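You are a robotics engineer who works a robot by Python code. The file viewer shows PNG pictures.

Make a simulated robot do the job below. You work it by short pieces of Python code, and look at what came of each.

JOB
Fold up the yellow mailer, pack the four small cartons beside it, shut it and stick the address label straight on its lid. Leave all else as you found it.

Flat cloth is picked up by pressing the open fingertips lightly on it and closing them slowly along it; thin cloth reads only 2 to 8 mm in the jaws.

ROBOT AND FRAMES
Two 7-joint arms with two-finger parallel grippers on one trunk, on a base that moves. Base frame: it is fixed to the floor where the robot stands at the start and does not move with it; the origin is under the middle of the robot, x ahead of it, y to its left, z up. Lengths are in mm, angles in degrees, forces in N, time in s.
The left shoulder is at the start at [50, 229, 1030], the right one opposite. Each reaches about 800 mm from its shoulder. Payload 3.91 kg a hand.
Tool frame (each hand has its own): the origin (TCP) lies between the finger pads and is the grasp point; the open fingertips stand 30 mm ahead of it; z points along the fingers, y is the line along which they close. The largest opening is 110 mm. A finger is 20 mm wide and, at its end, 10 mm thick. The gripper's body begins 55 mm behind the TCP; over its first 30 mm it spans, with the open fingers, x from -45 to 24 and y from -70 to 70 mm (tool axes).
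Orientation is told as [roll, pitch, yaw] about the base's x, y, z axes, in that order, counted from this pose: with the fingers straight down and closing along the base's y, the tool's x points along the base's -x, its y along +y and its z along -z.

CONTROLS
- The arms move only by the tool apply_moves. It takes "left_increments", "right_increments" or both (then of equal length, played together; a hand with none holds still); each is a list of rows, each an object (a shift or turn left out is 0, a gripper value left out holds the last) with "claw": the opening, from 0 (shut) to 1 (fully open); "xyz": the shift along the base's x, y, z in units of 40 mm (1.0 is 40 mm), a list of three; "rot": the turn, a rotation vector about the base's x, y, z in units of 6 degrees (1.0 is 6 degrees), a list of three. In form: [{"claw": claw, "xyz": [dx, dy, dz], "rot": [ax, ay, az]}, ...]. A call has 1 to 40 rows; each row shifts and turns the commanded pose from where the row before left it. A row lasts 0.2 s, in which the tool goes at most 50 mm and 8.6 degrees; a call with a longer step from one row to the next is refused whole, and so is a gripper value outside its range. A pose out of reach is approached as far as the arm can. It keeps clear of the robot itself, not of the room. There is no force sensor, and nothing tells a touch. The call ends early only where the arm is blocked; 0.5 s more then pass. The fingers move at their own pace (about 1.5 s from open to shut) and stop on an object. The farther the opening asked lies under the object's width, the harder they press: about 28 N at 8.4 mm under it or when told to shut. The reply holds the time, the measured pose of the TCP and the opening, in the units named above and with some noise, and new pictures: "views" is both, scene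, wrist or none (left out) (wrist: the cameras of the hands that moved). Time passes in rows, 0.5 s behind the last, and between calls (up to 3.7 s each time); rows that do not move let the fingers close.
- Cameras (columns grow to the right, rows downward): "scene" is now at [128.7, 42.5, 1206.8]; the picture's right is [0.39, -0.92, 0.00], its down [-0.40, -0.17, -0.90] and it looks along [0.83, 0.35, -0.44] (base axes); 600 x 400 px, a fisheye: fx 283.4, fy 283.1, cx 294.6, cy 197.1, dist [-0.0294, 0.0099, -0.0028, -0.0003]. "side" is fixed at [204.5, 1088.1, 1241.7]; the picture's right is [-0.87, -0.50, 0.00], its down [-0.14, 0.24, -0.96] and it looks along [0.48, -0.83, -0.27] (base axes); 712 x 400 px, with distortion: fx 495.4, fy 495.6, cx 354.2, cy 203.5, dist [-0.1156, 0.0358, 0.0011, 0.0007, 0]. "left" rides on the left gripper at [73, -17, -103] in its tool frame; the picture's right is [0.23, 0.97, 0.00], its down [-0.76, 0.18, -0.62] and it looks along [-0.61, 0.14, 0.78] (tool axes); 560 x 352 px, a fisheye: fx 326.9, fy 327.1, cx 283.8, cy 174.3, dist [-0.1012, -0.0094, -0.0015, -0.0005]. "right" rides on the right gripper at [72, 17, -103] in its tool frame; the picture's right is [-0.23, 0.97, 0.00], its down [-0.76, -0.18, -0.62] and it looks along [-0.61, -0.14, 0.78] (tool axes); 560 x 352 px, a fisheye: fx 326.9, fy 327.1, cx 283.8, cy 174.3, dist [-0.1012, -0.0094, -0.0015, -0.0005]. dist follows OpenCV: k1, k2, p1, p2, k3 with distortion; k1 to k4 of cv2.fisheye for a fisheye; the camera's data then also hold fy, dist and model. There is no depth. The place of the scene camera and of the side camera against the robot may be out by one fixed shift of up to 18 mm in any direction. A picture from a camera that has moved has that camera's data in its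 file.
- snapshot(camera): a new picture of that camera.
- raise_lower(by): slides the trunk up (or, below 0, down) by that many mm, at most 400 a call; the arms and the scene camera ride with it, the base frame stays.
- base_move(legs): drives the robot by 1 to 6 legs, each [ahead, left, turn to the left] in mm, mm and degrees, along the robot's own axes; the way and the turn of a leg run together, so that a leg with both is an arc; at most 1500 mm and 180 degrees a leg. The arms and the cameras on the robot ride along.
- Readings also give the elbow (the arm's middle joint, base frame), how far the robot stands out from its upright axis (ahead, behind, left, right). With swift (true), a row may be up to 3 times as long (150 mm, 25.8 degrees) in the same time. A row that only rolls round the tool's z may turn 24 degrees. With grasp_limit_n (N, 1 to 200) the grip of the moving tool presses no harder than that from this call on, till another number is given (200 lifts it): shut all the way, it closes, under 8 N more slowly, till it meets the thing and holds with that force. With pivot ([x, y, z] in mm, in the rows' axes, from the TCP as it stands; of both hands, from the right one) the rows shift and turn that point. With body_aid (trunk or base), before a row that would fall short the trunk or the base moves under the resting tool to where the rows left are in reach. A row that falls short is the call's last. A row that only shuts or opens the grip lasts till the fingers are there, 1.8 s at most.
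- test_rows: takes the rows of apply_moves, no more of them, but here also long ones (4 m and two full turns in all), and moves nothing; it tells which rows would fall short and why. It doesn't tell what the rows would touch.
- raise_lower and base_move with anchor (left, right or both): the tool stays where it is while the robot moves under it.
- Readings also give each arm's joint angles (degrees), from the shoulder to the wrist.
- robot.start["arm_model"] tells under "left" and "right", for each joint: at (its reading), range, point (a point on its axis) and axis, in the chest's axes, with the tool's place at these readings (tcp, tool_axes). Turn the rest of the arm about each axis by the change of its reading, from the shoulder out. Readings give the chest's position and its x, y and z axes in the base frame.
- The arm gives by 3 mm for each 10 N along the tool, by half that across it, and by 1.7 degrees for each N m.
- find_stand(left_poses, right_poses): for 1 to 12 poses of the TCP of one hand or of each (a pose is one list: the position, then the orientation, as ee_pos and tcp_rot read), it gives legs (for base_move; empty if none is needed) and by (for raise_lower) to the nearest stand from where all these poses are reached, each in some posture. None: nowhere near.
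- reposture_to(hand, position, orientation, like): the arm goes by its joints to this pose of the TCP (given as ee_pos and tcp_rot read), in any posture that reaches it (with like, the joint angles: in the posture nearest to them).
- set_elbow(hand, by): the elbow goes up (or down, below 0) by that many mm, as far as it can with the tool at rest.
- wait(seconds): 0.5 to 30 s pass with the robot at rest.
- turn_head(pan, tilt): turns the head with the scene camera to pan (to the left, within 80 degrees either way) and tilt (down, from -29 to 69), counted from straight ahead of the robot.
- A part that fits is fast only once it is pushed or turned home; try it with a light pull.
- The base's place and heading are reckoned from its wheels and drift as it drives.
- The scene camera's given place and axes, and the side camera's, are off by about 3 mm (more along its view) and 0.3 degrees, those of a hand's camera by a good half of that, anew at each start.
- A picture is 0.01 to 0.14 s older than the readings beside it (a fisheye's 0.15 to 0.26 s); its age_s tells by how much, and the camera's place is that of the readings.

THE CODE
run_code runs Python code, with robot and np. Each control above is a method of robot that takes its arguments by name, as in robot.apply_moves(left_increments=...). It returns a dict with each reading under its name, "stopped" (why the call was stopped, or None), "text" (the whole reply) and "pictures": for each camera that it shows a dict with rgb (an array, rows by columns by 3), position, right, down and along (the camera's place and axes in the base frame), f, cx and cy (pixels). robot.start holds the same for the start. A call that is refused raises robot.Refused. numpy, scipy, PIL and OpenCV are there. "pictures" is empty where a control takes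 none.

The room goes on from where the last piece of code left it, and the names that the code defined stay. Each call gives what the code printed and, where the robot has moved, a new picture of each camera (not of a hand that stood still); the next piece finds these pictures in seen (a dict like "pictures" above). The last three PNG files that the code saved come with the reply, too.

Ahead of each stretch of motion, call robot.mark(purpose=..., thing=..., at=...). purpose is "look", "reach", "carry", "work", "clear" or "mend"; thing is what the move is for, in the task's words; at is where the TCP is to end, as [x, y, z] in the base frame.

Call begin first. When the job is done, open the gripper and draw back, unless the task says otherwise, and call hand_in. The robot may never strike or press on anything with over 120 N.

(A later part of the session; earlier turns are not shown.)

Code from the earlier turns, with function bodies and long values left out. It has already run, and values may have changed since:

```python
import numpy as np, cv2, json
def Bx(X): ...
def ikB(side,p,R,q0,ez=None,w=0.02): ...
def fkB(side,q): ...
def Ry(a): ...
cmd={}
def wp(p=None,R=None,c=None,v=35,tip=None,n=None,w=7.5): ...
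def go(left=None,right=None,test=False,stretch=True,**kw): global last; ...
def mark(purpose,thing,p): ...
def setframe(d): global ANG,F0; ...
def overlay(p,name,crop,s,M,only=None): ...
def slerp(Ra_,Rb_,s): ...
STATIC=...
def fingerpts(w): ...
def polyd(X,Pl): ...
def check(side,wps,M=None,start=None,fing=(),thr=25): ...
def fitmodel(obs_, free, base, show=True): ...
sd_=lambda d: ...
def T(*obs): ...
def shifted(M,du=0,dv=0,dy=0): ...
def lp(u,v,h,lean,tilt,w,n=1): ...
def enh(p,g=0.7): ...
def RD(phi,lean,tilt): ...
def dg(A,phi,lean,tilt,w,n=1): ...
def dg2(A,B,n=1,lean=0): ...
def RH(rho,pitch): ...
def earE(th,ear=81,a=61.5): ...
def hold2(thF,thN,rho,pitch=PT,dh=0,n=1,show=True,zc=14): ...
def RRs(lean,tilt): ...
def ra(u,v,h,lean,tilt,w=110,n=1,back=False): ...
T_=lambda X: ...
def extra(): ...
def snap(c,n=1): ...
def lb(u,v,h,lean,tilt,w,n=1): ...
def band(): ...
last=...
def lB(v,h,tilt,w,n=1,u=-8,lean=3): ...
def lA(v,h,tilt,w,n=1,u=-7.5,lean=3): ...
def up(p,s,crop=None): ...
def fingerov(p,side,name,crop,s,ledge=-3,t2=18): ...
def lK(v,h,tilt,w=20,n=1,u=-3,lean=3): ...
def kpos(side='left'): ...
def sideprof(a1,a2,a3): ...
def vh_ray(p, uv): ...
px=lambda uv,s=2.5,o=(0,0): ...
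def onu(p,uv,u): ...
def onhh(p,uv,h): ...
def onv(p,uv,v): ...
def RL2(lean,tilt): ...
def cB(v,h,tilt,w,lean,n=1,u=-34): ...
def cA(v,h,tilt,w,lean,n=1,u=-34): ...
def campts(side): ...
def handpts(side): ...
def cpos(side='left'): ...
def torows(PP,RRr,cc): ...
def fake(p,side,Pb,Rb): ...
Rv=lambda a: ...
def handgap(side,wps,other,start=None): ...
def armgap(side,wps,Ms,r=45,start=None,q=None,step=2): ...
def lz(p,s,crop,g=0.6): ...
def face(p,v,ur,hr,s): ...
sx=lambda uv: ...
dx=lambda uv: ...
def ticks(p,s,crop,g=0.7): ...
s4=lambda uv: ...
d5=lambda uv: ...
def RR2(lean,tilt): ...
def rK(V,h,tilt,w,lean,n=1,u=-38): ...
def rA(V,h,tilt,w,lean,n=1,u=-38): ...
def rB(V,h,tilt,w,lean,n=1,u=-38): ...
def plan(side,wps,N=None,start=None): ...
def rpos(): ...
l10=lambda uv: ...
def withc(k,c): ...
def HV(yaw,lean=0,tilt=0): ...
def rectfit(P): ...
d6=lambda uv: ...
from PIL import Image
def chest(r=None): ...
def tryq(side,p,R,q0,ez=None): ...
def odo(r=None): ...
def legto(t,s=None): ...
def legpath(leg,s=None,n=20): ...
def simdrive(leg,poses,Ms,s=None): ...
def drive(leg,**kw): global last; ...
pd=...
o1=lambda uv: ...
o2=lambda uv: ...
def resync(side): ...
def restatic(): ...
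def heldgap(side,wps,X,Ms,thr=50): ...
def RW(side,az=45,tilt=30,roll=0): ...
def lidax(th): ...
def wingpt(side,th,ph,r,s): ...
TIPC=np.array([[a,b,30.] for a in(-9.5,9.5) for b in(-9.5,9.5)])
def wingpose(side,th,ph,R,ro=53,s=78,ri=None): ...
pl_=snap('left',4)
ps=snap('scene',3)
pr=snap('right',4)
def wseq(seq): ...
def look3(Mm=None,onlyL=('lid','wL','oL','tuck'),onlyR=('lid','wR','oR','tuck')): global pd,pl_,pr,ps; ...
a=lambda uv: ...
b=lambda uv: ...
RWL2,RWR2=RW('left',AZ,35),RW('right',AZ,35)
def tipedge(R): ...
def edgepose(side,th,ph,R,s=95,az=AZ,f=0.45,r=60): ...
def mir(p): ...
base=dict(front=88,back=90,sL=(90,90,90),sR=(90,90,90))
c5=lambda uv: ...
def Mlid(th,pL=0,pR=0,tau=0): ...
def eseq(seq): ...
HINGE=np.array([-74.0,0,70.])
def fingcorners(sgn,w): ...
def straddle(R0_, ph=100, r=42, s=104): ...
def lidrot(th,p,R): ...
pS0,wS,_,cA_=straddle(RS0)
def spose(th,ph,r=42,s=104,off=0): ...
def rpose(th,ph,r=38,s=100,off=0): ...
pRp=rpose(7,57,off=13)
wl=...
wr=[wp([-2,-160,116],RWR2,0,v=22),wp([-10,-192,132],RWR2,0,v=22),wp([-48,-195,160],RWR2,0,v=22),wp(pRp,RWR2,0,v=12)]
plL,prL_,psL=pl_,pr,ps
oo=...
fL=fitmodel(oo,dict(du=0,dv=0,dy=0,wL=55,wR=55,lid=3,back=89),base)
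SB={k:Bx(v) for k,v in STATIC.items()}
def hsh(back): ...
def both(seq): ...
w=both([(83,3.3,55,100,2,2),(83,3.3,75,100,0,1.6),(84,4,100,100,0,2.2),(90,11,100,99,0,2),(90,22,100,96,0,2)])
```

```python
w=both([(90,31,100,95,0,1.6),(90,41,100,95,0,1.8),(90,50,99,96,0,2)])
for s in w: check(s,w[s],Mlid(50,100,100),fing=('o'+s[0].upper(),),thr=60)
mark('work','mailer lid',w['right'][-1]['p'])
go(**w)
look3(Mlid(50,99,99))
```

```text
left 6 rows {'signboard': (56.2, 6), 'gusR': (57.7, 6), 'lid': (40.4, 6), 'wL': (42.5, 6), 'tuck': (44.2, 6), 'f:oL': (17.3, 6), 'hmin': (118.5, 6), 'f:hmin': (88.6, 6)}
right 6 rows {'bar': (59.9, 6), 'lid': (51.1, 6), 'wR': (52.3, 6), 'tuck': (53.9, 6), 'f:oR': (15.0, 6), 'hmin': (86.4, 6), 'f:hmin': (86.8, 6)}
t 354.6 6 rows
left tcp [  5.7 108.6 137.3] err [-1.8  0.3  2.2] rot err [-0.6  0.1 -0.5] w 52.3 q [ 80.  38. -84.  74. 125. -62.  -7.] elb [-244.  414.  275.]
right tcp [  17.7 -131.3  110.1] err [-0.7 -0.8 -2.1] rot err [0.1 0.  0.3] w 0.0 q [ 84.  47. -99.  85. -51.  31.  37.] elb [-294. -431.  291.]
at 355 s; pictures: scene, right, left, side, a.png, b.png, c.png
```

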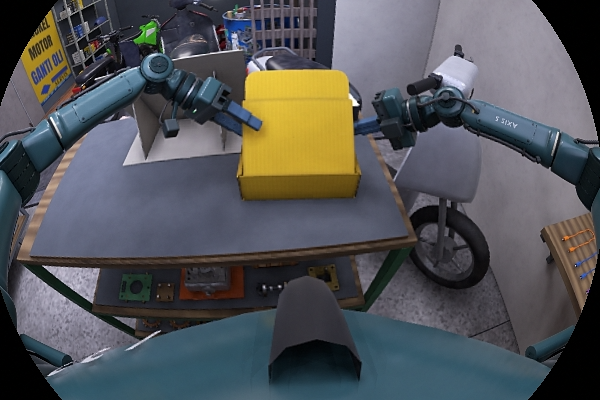

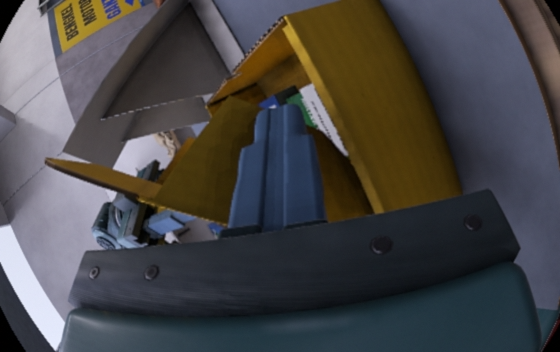

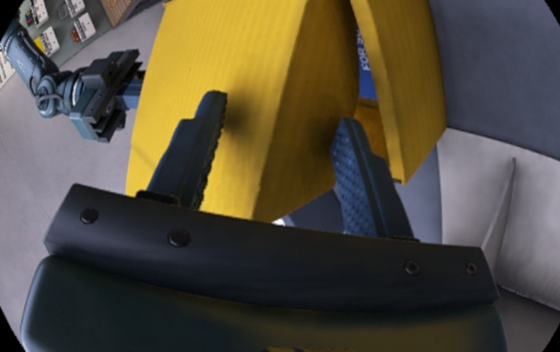

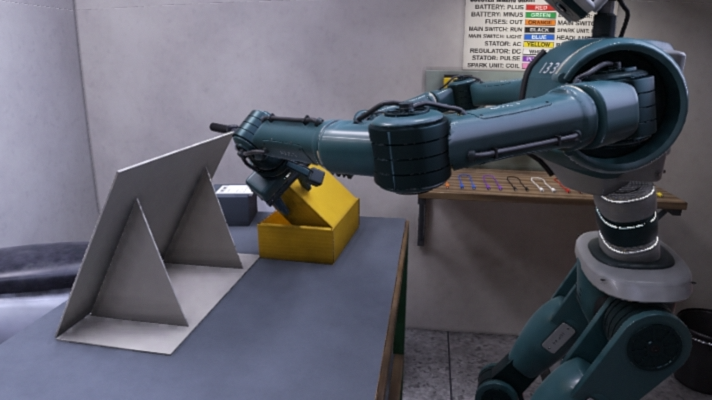

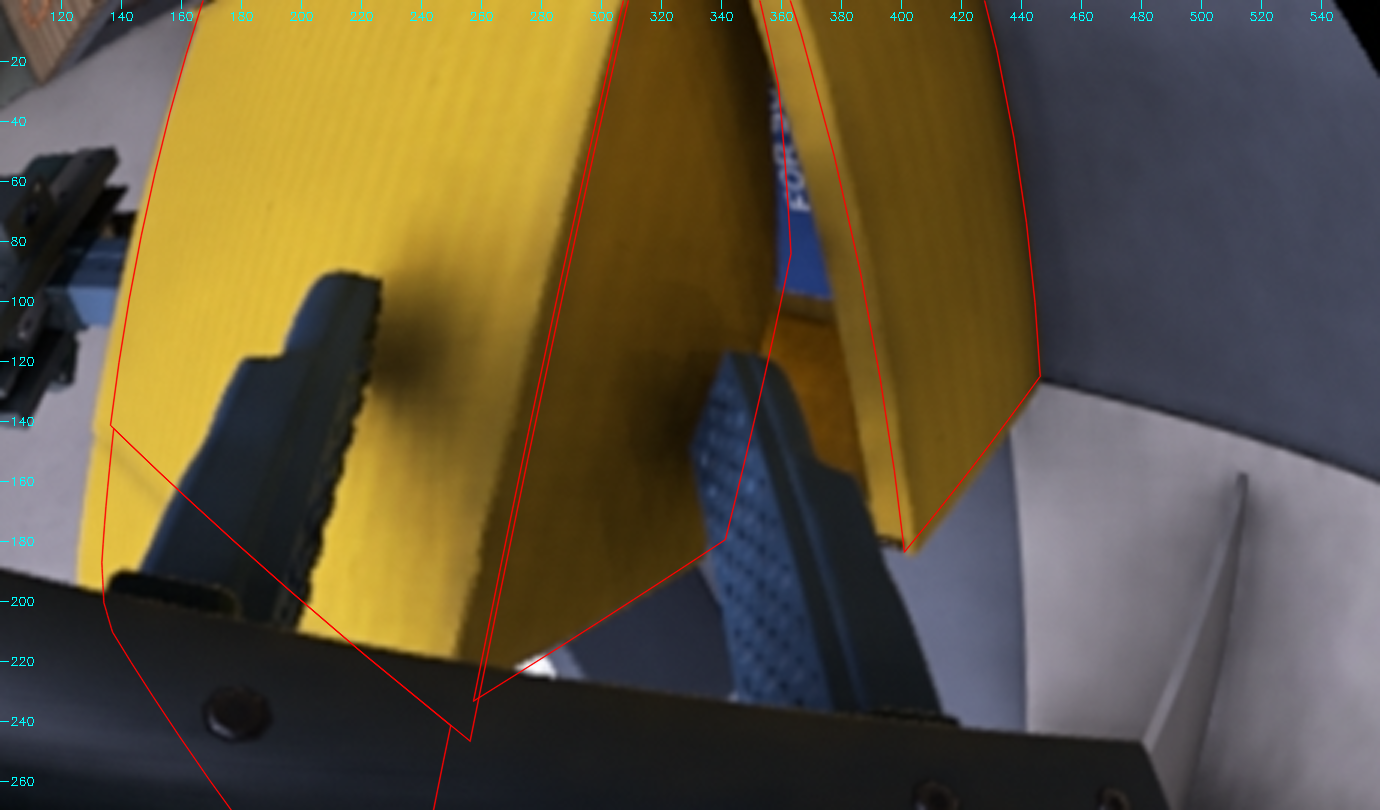

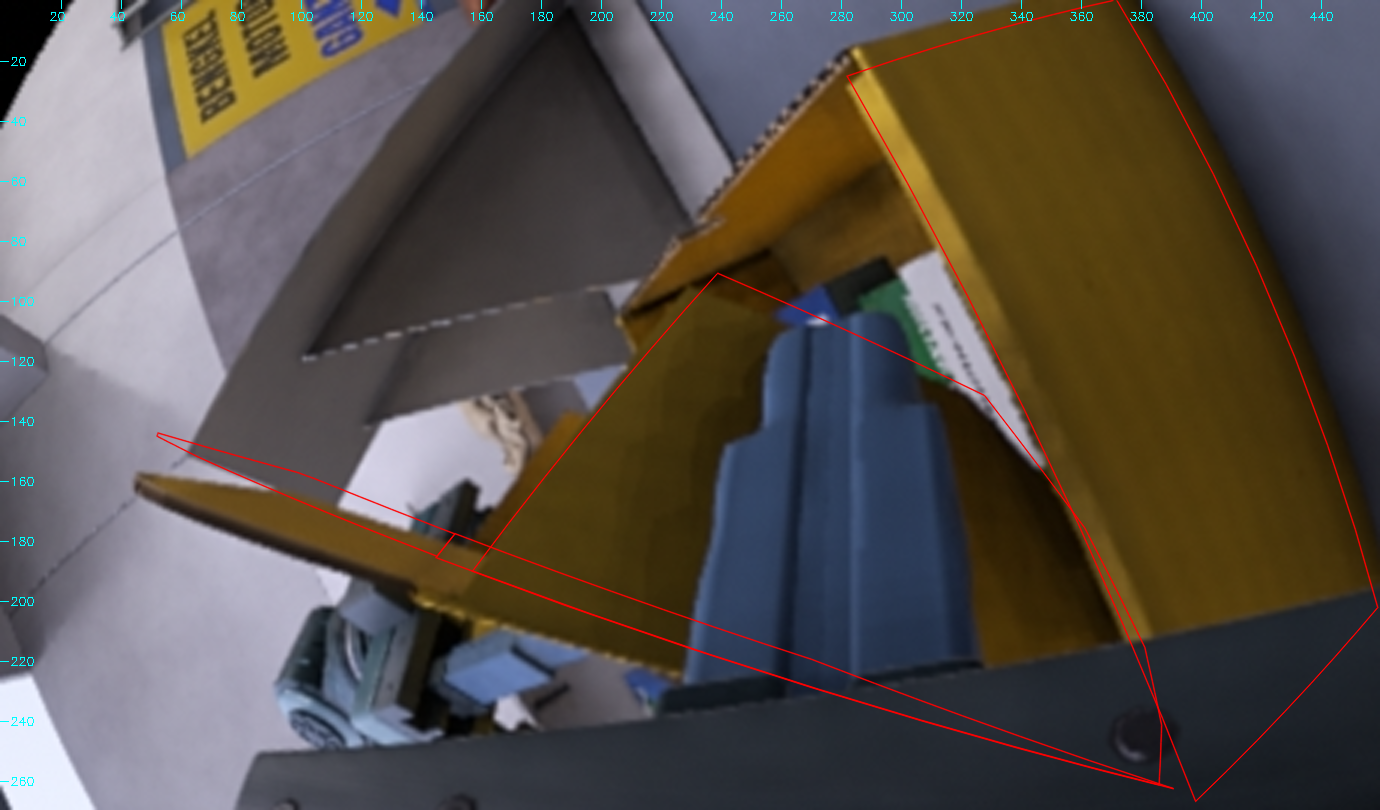

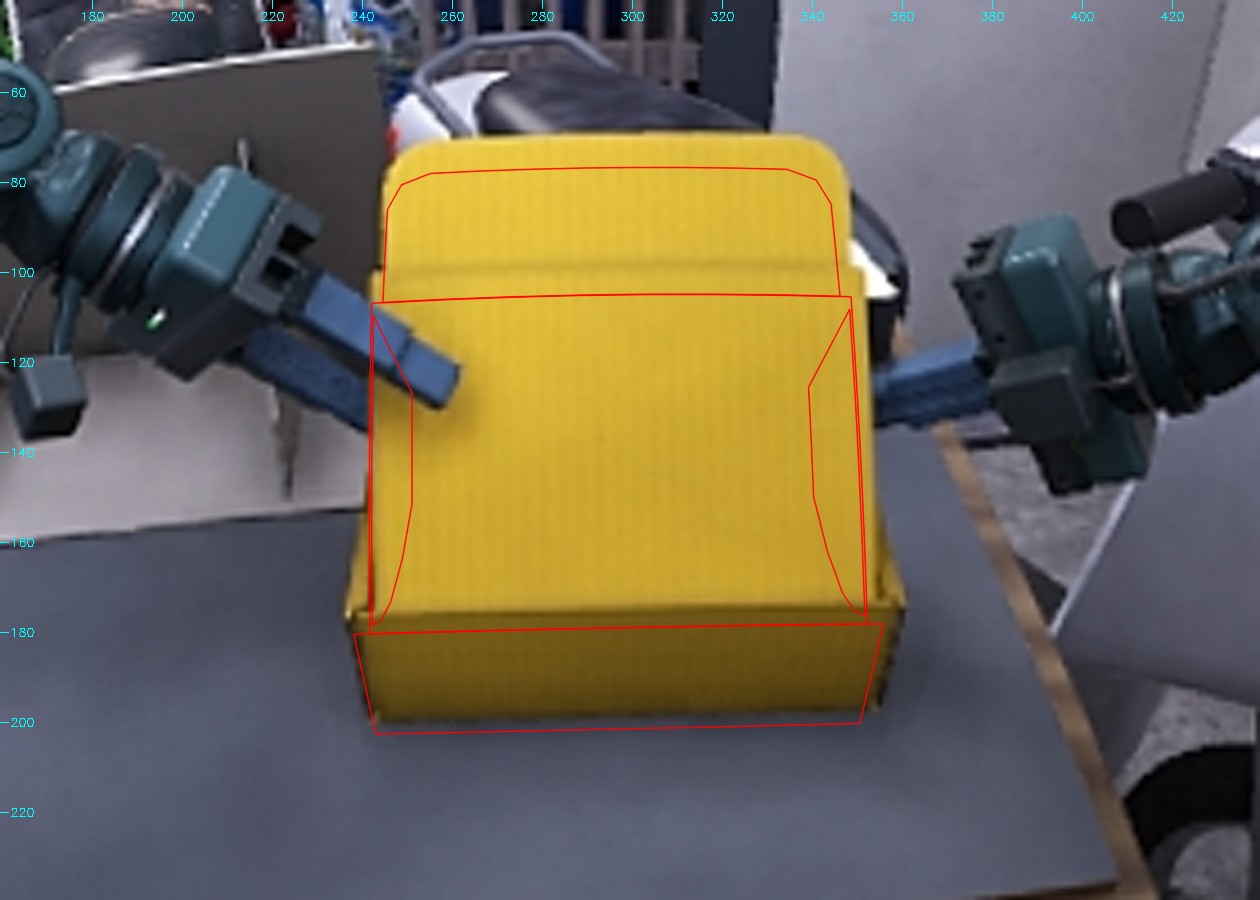

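```python
plM,prM=pl_,pr
oo=[(plM,'lid',1,a((94,431))),(plM,None,[74,114,72],a((910,552))),(plM,None,[74,115.4,1.5],a((1042,378))),
(prM,'wR',5,b((690,285))),(prM,'lid',1,b((413,598))),(prM,'tuck',3,b((137,483))),(prM,None,[74,-111,72],b((856,48))),(prM,None,[74,107,72],b((621,318))),(prM,None,[75,11,70],b((682,238)))]
fM=fitmodel(oo,dict(du=0,dv=0,dy=0,wR=100,lid=47,tuck=0),dict(base,back=89.5,wL=100))
print('shoulder',fkB('right',np.array(last['right_joint angles'],float))[2][1])
def RT(back=0,side=25): return Ry(-back)@HV(-90,side)
def dirv(d): d=np.radians(d); return np.array([np.sin(d),0,np.cos(d)])
def crease(th): return HINGE+145.5*dirv(th)
def tpose(th,tau,R,r=62,v0=8,edge=False,off=0):
    d=dirv(th+tau); nin=dirv(th+tau+90); X=crease(th)+r*d-(1.4+off)*nin+[0,v0,0]
    C=TIPC@R.T; low=np.argsort(C[:,2])[:2]; low=[i for i in range(4) if TIPC[i,0]>0]; Cr,Cf=(C[low[0]],C[low[1]]) if C[low[0],0]<C[low[1],0] else (C[low[1]],C[low[0]])
    return X-((Cr+Cf)/2 if edge else Cr)
q=np.array(last['right_joint angles'],float)
LH=Bx(cmd['left'][0]+np.concatenate([handpts('left'),fingerpts(52)])@cmd['left'][1].T)
from scipy.spatial import cKDTree; TL=cKDTree(LH)
for th,tau,bk,r,ed in ((47,0,12,62,1),(48,30,12,62,1),(48,55,12,51,0),(48,80,10,48,0),(48,100,6,45,0),(48,112,4,44,0),(58,112,2,44,0),(66,111,0,44,0),(72,106,0,40,0)):
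    R=RT(bk); p=tpose(th,tau,R,r,edge=ed); q,e=ikB('right',p,R,q,ez=0); Mm=Mlid(th,90,90,tau); X=p+handpts('right')@R.T; Fg=p+fingerpts(0)@R.T
    print(th,tau,np.round(p),'tuck tip',np.round(crease(th)+62*dirv(th+tau))[[0,2]],'e',round(e,1),np.round(q),{k:round(float(polyd(X,Mm[k]).min())) for k in ('lid','tuck')},'fing',{k:round(float(polyd(Fg,Mm[k]).min())) for k in ('lid','front')},'L',round(TL.query(np.concatenate([X,Fg]))[0].min()),{k:round(float(polyd(X,SB[k]).min())) for k in ('signboard','label','bar')})
```

```text
{'du': 1.4, 'dv': -1.8, 'dy': 0.1, 'wR': 97.3, 'lid': 47.5, 'tuck': -0.2} res [-1.2 -1.6 -4.4  0.4 -0.8 -0.2 -0.8 -0.6  0.4 -0.5 -0.8 -0.2 -6.1  7.6 -1.1  0.2 -1.5  2.5]
shoulder [-516.4 -213.6  318.6]
47 0 [ 70.   4. 243.] tuck tip [ 78. 212.] e 0.0 [ 89.   5. -62.  47. -97.  85. 126.] {'lid': 104, 'tuck': 72} fing {'lid': 54, 'front': 140} L 104 {'signboard': 130, 'label': 225, 'bar': 186}
48 30 [ 88.   4. 212.] tuck tip [ 95. 180.] e 0.0 [ 88.   3. -67.  39. -94.  80. 120.] {'lid': 72, 'tuck': 72} fing {'lid': 53, 'front': 110} L 102 {'signboard': 113, 'label': 191, 'bar': 158}
48 55 [ 87.   4. 190.] tuck tip [ 95. 153.] e 0.0 [ 89.   4. -76.  41. -87.  75. 121.] {'lid': 51, 'tuck': 51} fing {'lid': 40, 'front': 87} L 95 {'signboard': 105, 'label': 170, 'bar': 144}
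48 80 [ 77.   4. 171.] tuck tip [ 83. 129.] e 0.0 [ 89.   6. -83.  44. -80.  72. 122.] {'lid': 36, 'tuck': 36} fing {'lid': 25, 'front': 69} L 81 {'signboard': 104, 'label': 153, 'bar': 139}
48 100 [ 65.   4. 162.] tuck tip [ 67. 115.] e 0.0 [ 90.   6. -85.  44. -76.  74. 123.] {'lid': 31, 'tuck': 31} fing {'lid': 13, 'front': 61} L 69 {'signboard': 105, 'label': 141, 'bar': 139}
48 112 [ 58.   4. 158.] tuck tip [ 55. 109.] e 0.0 [ 90.   7. -86.  45. -75.  75. 124.] {'lid': 29, 'tuck': 29} fing {'lid': 6, 'front': 58} L 63 {'signboard': 107, 'label': 136, 'bar': 141}
58 112 [ 67.   4. 136.] tuck tip [60. 86.] e 0.0 [ 90.   2. -94.  35. -66.  74. 117.] {'lid': 28, 'tuck': 28} fing {'lid': 0, 'front': 34} L 72 {'signboard': 106, 'label': 111, 'bar': 128}
66 111 [ 72.   4. 117.] tuck tip [62. 67.] e 0.0 [  91.   -4. -108.   24.  -50.   74.  110.] {'lid': 27, 'tuck': 27} fing {'lid': 1, 'front': 15} L 68 {'signboard': 108, 'label': 90, 'bar': 121}
72 106 [ 77.   4. 106.] tuck tip [67. 53.] e 0.4 [  91.   -9. -129.   16.  -27.   74.  104.] {'lid': 31, 'tuck': 31} fing {'lid': 0, 'front': 5} L 64 {'signboard': 108, 'label': 80, 'bar': 119}
at 355 s; pictures: none, as the robot has not moved
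```

```python
setframe([1,-1.2,0]); SB={k:Bx(v) for k,v in STATIC.items()}
WH=72.
def RT(back=0,side=10): return Ry(-back)@HV(-90,side)
def hookpts(R,w=WH): return R@np.array([9.5,-w/2-.5,30]),R@np.array([9.5,-w/2-9.5,30]),R@np.array([9.5,w/2+.5,30])   # far inner, far outer, near inner
def tpose(th,tau,R,r=62,v0=-8,edge=False,off=0,w=WH):
    d=dirv(th+tau); nin=dirv(th+tau+90); X=crease(th)+r*d-(1.4+off)*nin+[0,v0,0]; Fi,Fo,Ni=hookpts(R,w)
    return X-((Fi+Fo)/2 if edge else Fi)
def lidclear(th,p,R,w=WH): return float(-(p+hookpts(R,w)[2]-HINGE)@lidax(th)[1]-1.4)
def hook(th,tau,R,w=WH,press=0,v0=-8):
    from scipy.optimize import brentq
    r=brentq(lambda r:lidclear(th,tpose(th,tau,R,r,v0,w=w),R,w)+press,-20,90); return tpose(th,tau,R,r,v0,w=w),r
LH=Bx(cmd['left'][0]+np.concatenate([handpts('left'),fingerpts(52)])@cmd['left'][1].T); TL=cKDTree(LH)
q=np.array(last['right_joint angles'],float)
for th,tau,bk,r,ed in ((47.5,0,10,62,1),(48,28,10,62,1),(48,55,8,56,0),(48,80,4,52,0),(48,100,1,48,0),(48,113,0,45,0),(56,113,0,None,0),(62,112,0,None,0),(67,110,0,None,0),(72,105,0,None,0)):
    R=RT(bk)
    if r is None: p,r=hook(th,tau,R)
    else: p=tpose(th,tau,R,r,edge=ed)
    q,e=ikB('right',p,R,q,ez=0); Mm=Mlid(th,90,90,tau); X=p+handpts('right')@R.T; Fg=p+fingerpts(WH)@R.T
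    print(th,tau,np.round(p),'r',round(r),'near finger over lid',round(lidclear(th,p,R),1),'tuck tip',np.round(crease(th)+62*dirv(th+tau))[[0,2]],'e',round(e,1),np.round(q),{k:round(float(polyd(X,Mm[k]).min())) for k in ('lid','tuck')},'f-front',round(float(polyd(Fg,Mm['front']).min())),'L',round(TL.query(np.concatenate([X,Fg]))[0].min()))
Mn=Mlid(47.5,90,90,0); R1=RT(10); pT0=tpose(47.5,0,R1,edge=True)
wr=[wp([18,-158,122],RWR2,0,v=18),wp([20,-172,185],slerp(RWR2,R1,0.3),30),wp([22,-125,255],slerp(RWR2,R1,0.7),WH),wp([28,-50,262],slerp(RWR2,R1,0.95),WH),wp(pT0+[0,0,13],R1,WH,v=20)]
check('right',wr,Mn,fing=('tuck','lid','wR'),thr=70); go(right=wr,test=True);
```

```text
47.5 0 [ 32.  -4. 235.] r 62 near finger over lid 41.6 tuck tip [ 79. 210.] e 0.0 [  89.    5.  -65.   57. -106.   96.  136.] {'lid': 116, 'tuck': 82} f-front 140 L 78
48 28 [ 48.  -4. 207.] r 62 near finger over lid 11.8 tuck tip [ 94. 182.] e 0.0 [  89.    4.  -70.   52. -104.   91.  133.] {'lid': 87, 'tuck': 82} f-front 113 L 61
48 55 [ 49.  -4. 182.] r 56 near finger over lid -5.6 tuck tip [ 95. 153.] e 0.0 [ 89.   4. -76.  50. -98.  87. 133.] {'lid': 62, 'tuck': 62} f-front 87 L 53
48 80 [ 37.  -4. 165.] r 52 near finger over lid -7.4 tuck tip [ 83. 129.] e 0.0 [ 89.   5. -80.  50. -92.  87. 133.] {'lid': 47, 'tuck': 47} f-front 66 L 52
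48 100 [ 24.  -4. 158.] r 48 near finger over lid -1.0 tuck tip [ 67. 115.] e 0.0 [ 90.   6. -83.  52. -88.  88. 134.] {'lid': 41, 'tuck': 41} f-front 58 L 54
48 113 [ 14.  -4. 156.] r 45 near finger over lid 5.5 tuck tip [ 54. 109.] e 0.0 [ 90.   7. -83.  55. -87.  88. 136.] {'lid': 39, 'tuck': 39} f-front 58 L 57
56 113 [ 20.  -4. 141.] r 42 near finger over lid -0.0 tuck tip [58. 91.] e 0.0 [ 90.   6. -87.  52. -85.  85. 135.] {'lid': 40, 'tuck': 40} f-front 41 L 57
62 112 [ 23.  -4. 135.] r 35 near finger over lid -0.0 tuck tip [61. 77.] e 0.0 [ 90.   5. -89.  51. -83.  84. 133.] {'lid': 47, 'tuck': 47} f-front 34 L 58
67 110 [ 26.  -4. 130.] r 28 near finger over lid 0.0 tuck tip [63. 65.] e 0.0 [ 90.   5. -90.  49. -82.  83. 132.] {'lid': 53, 'tuck': 53} f-front 29 L 58
72 105 [ 30.  -4. 125.] r 22 near finger over lid 0.0 tuck tip [68. 53.] e 0.0 [ 90.   4. -92.  47. -81.  82. 131.] {'lid': 60, 'tuck': 60} f-front 23 L 59
right 14 rows {'bar': (59.9, 0), 'lid': (46.3, 0), 'f:lid': (19.9, 0), 'wR': (47.7, 0), 'f:wR': (0.1, 0), 'tuck': (48.9, 0), 'f:tuck': (13.9, 14), 'hmin': (86.4, 0), 'f:hmin': (86.8, 0)}
14 rows; every row is in reach
at 355 s; pictures: scene, side
```

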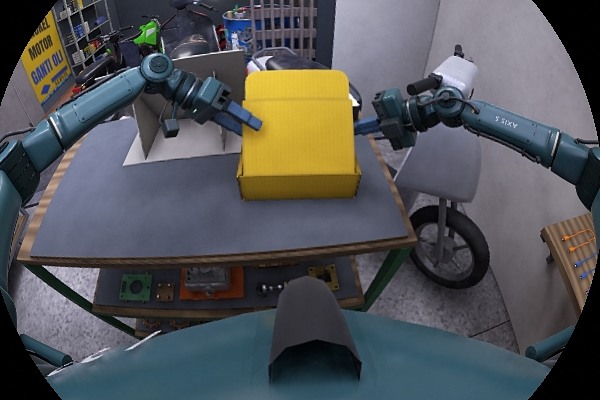

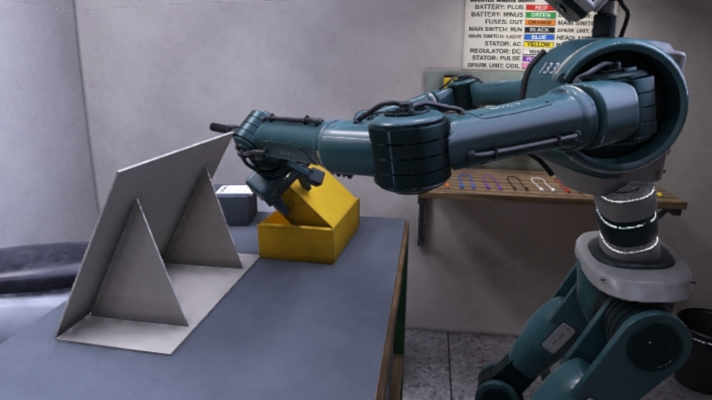

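```python
WH=78.
pT0=tpose(47.5,0,R1,edge=True,w=WH)
wr=[wp([18,-158,122],RWR2,0,v=18),wp([20,-172,185],slerp(RWR2,R1,0.3),40),wp([22,-125,255],slerp(RWR2,R1,0.7),WH),wp([26,-50,262],slerp(RWR2,R1,0.95),WH),wp(pT0+[0,0,13],R1,WH,v=16)]
check('right',wr,Mn,fing=('tuck','lid'),thr=40)
mark('reach','mailer tuck flap',pT0+[0,0,13])
go(right=wr)
def lookR(Mm,only=('lid','tuck','front','oR','wR')):
    global pl_,pr,ps,pd
    pl_=snap('left',2); ps=snap('scene',3); pr=snap('right',3); pd=snap('side',3)
    overlay(pr,'a.png',np.array([0,0,560,300]),2.5,Mm,only=only)
    overlay(ps,'b.png',np.array([180,20,420,220]),4.5,Mm,only=('back','lid','tuck'))
    Image.fromarray(ticks(pd,5,(200,120,400,280))).save('c.png')
lookR(Mn)
```

```text
right 14 rows {'f:lid': (19.9, 0), 'f:tuck': (13.9, 14), 'hmin': (86.4, 0), 'f:hmin': (86.8, 0)}
t 358.5 14 rows
right tcp [ 31.   -2.1 245.6] err [ 1.8  1.8 -1.7] rot err [ 0.4 -0.5  0.1] w 78.0 q [ 118.    4. -122.   57.  -50.   69.  130.] elb [-239. -224.  451.]
at 359 s; pictures: scene, right, side, a.png, b.png, c.png
```

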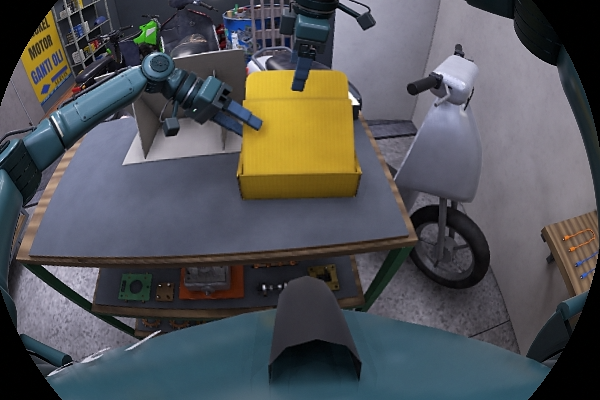

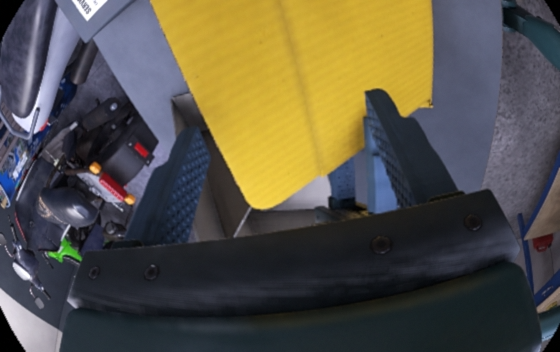

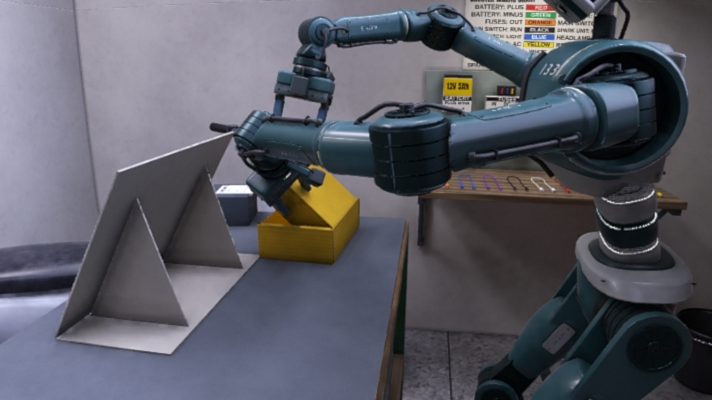

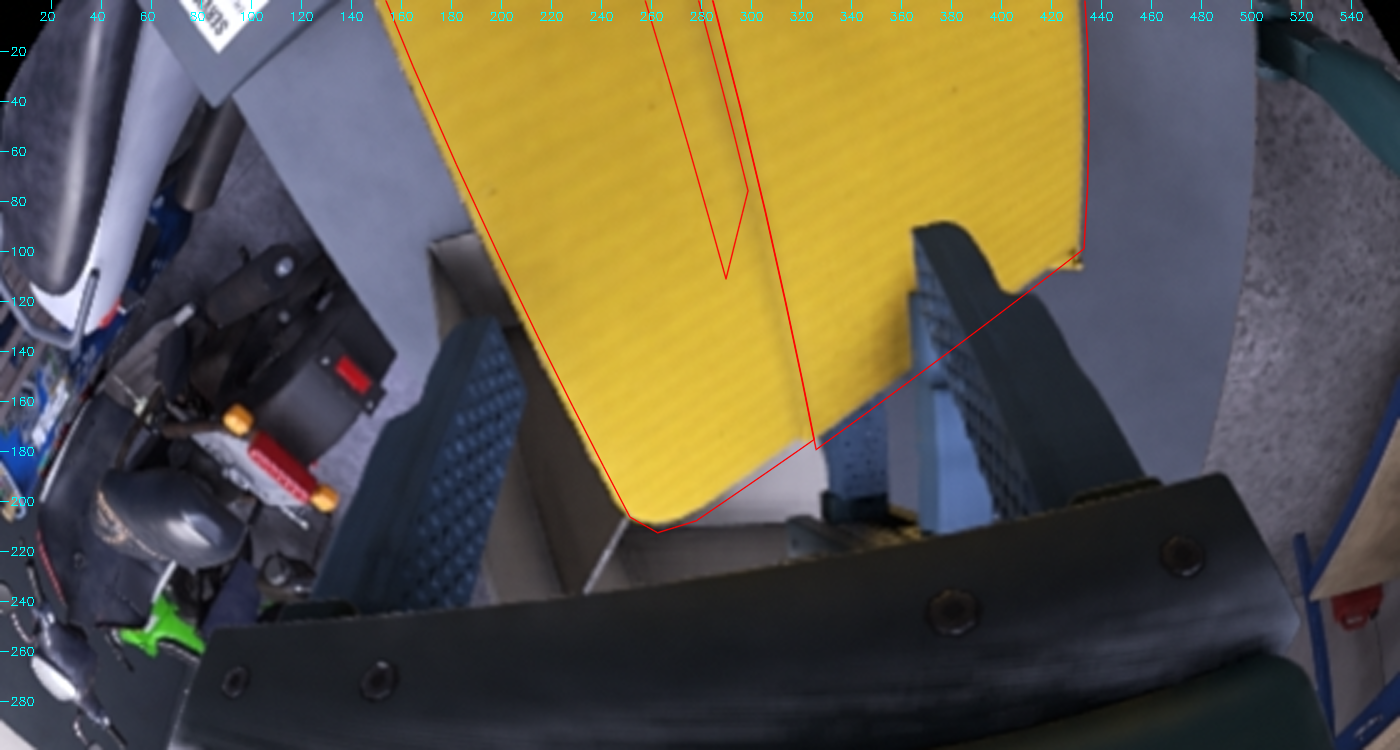

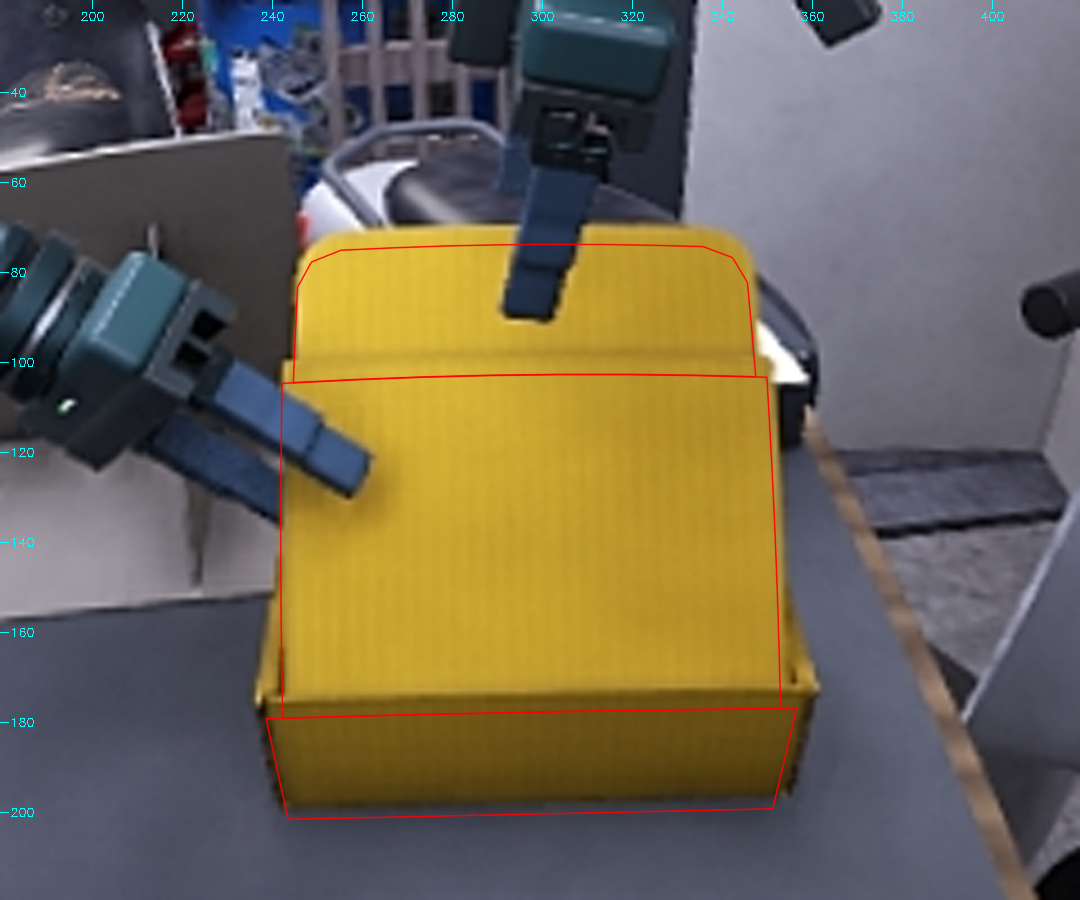

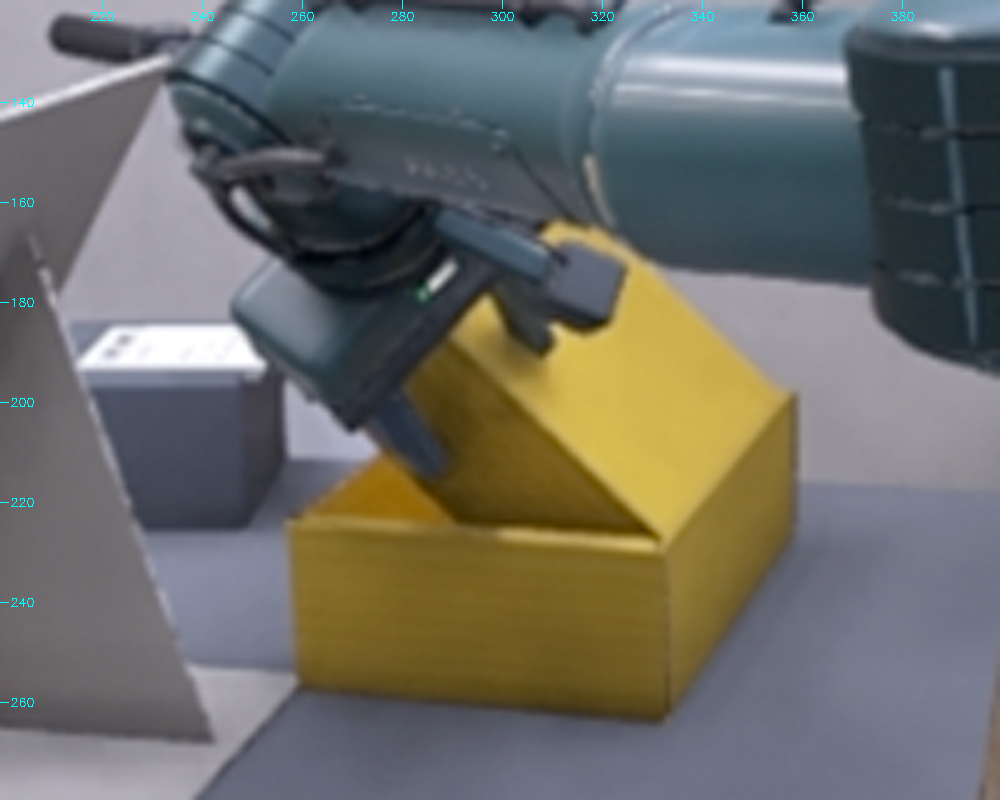

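```python
def tseq(seq): return [wp(tpose(th,tau,RT(bk),r,edge=ed,w=WH)+[-0.5,0,1],RT(bk),WH,n=n) for th,tau,bk,r,ed,n in seq]
wr=tseq([(47.5,1,10,62,1,1.5),(47.5,14,10,61,1,1.5),(48,29,9,61,1,1.5),(48.5,45,6,56,0,1.5),(49,62,3,54,0,1.6)])
print([np.round(k['p']) for k in wr]); go(right=wr,test=True)
mark('work','mailer tuck flap',wr[-1]['p'])
go(right=wr)
lookR(Mlid(49,90,90,62))
```

```text
[array([ 30.,  -4., 235.]), array([ 37.,  -4., 223.]), array([ 44.,  -4., 207.]), array([ 48.,  -4., 192.]), array([ 45.,  -4., 177.])]
8 rows; every row is in reach
t 360.6 8 rows
right tcp [ 46.7  -5.5 178.8] err [ 1.6 -1.7  1.3] rot err [ 0.3 -0.4  0. ] w 78.3 q [ 107.   -0. -122.   44.  -49.   73.  124.] elb [-216. -199.  398.]
at 361 s; pictures: scene, right, side, a.png, b.png, c.png
```

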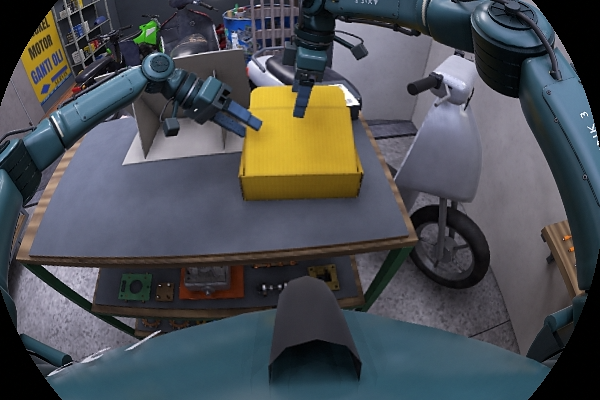

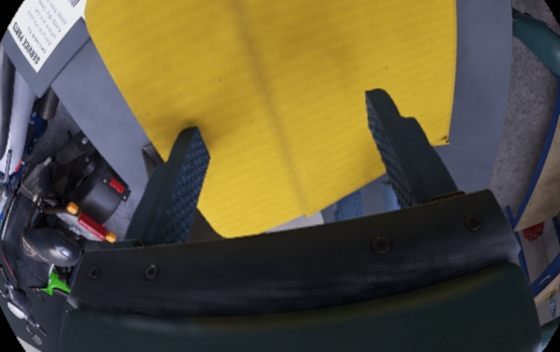

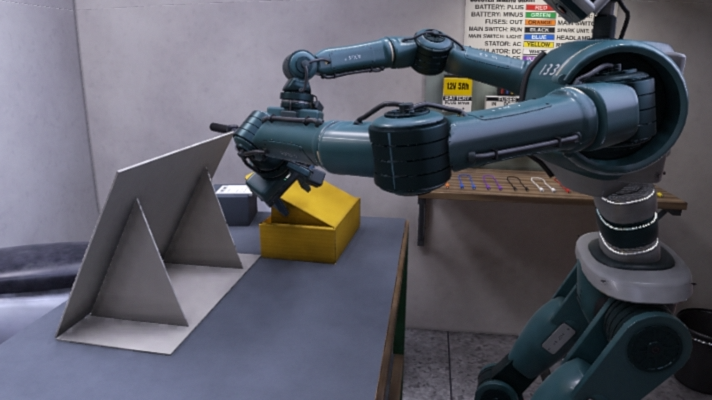

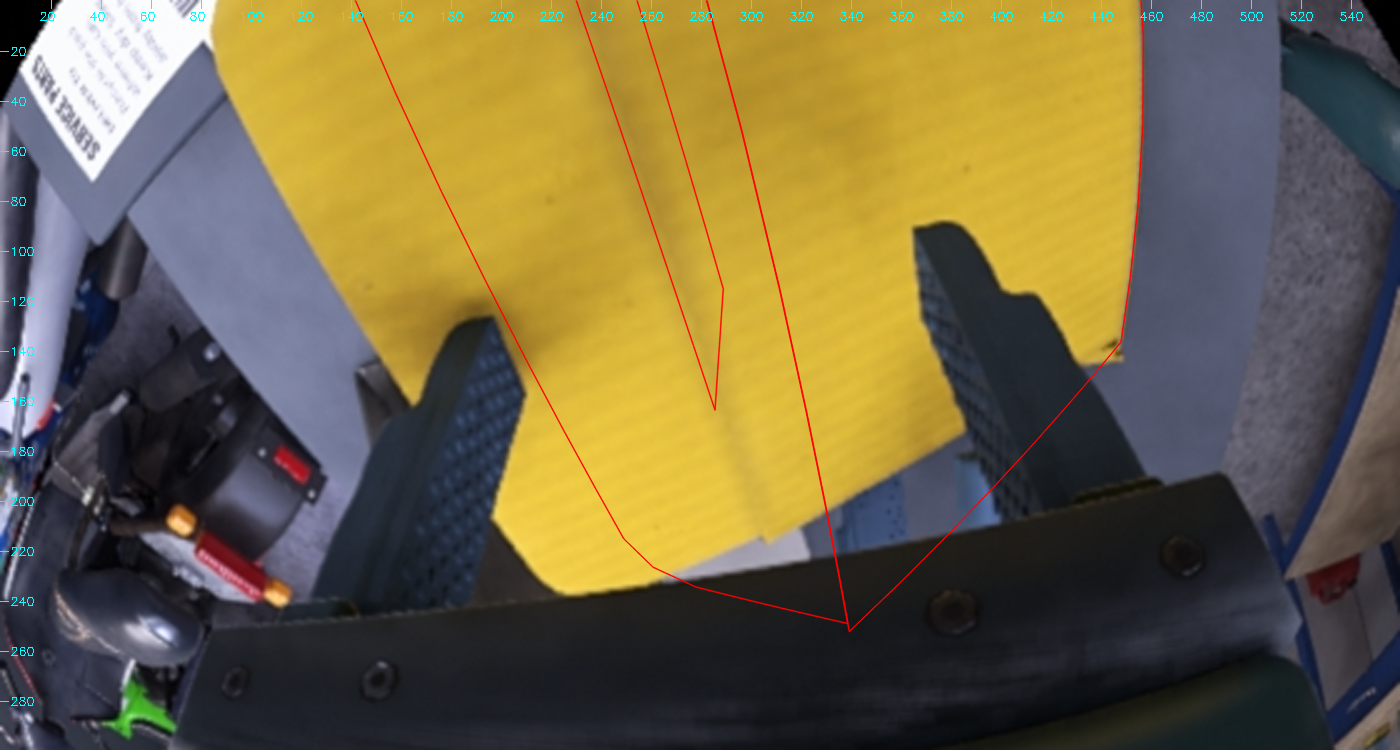

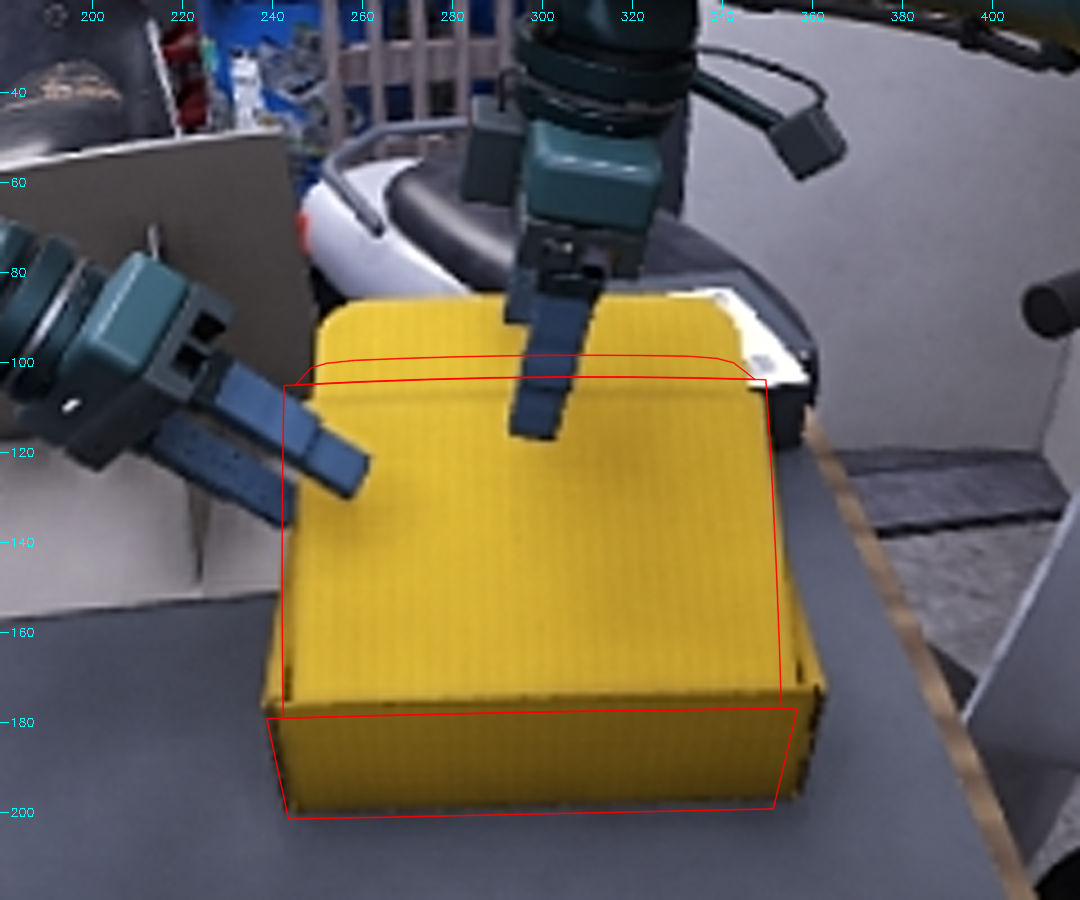

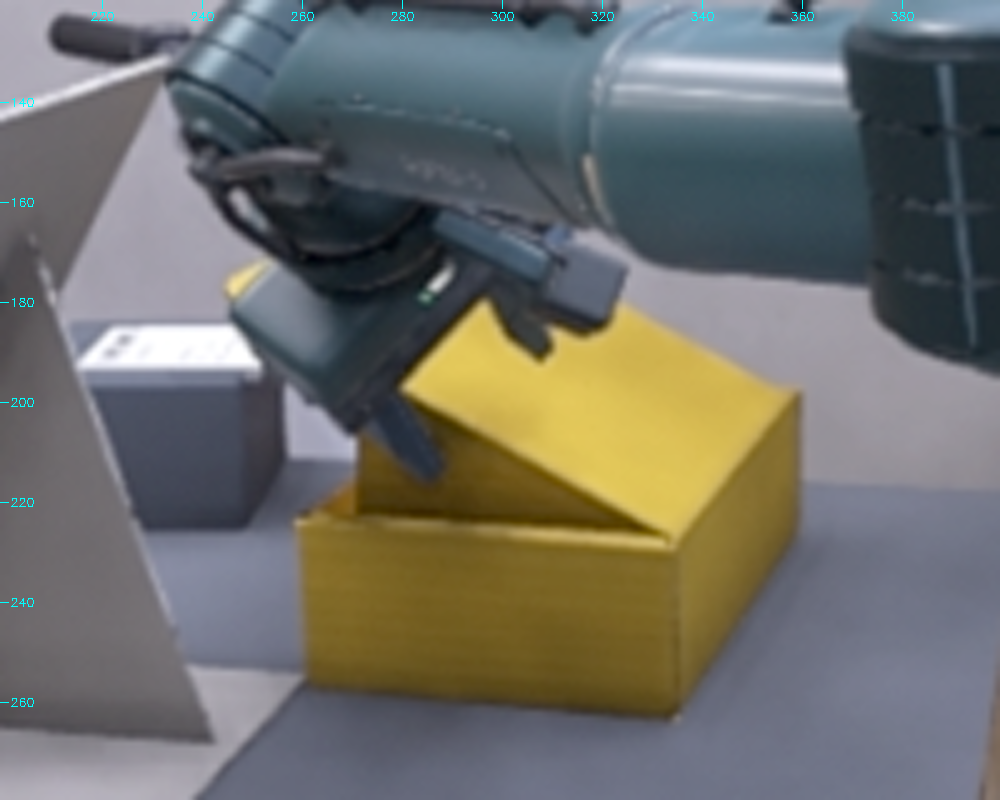

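```python
plN,prN,psN,pdN=pl_,pr,ps,pd
c6=lambda uv:px(uv,5,(200,120))
oo=[(prN,'lid',2,px((768,541))),(prN,'tuck',4,px((540,578))),(prN,'tuck',3,px((217,70))),(prN,None,[-74,114,72],px((1123,360))),(prN,'lid',3,px((1115,342)))]
fN=fitmodel(oo,dict(du=0,dv=0,lid=65,tuck=12),dict(base,back=89.5,wL=95,wR=88))
Mq=Mlid(fN['lid']-0.5,95,88,fN['tuck']); Mq={k:v+[fN['du'],fN['dv'],0] for k,v in Mq.items()}
overlay(prN,'a.png',np.array([0,0,560,300]),2.5,Mq,only=('lid','tuck'))
overlay(plN,'b.png',np.array([0,0,560,300]),2.5,Mq,only=('lid','tuck','wL','oL'))
```

```text
{'du': 1.5, 'dv': -0.7, 'lid': 64.6, 'tuck': 4.9} res [-1.6  0.5  0.1  1.3  1.3 -1.4 -3.5  0.7  0.5 -0.7]
at 361 s; pictures: a.png, b.png
```

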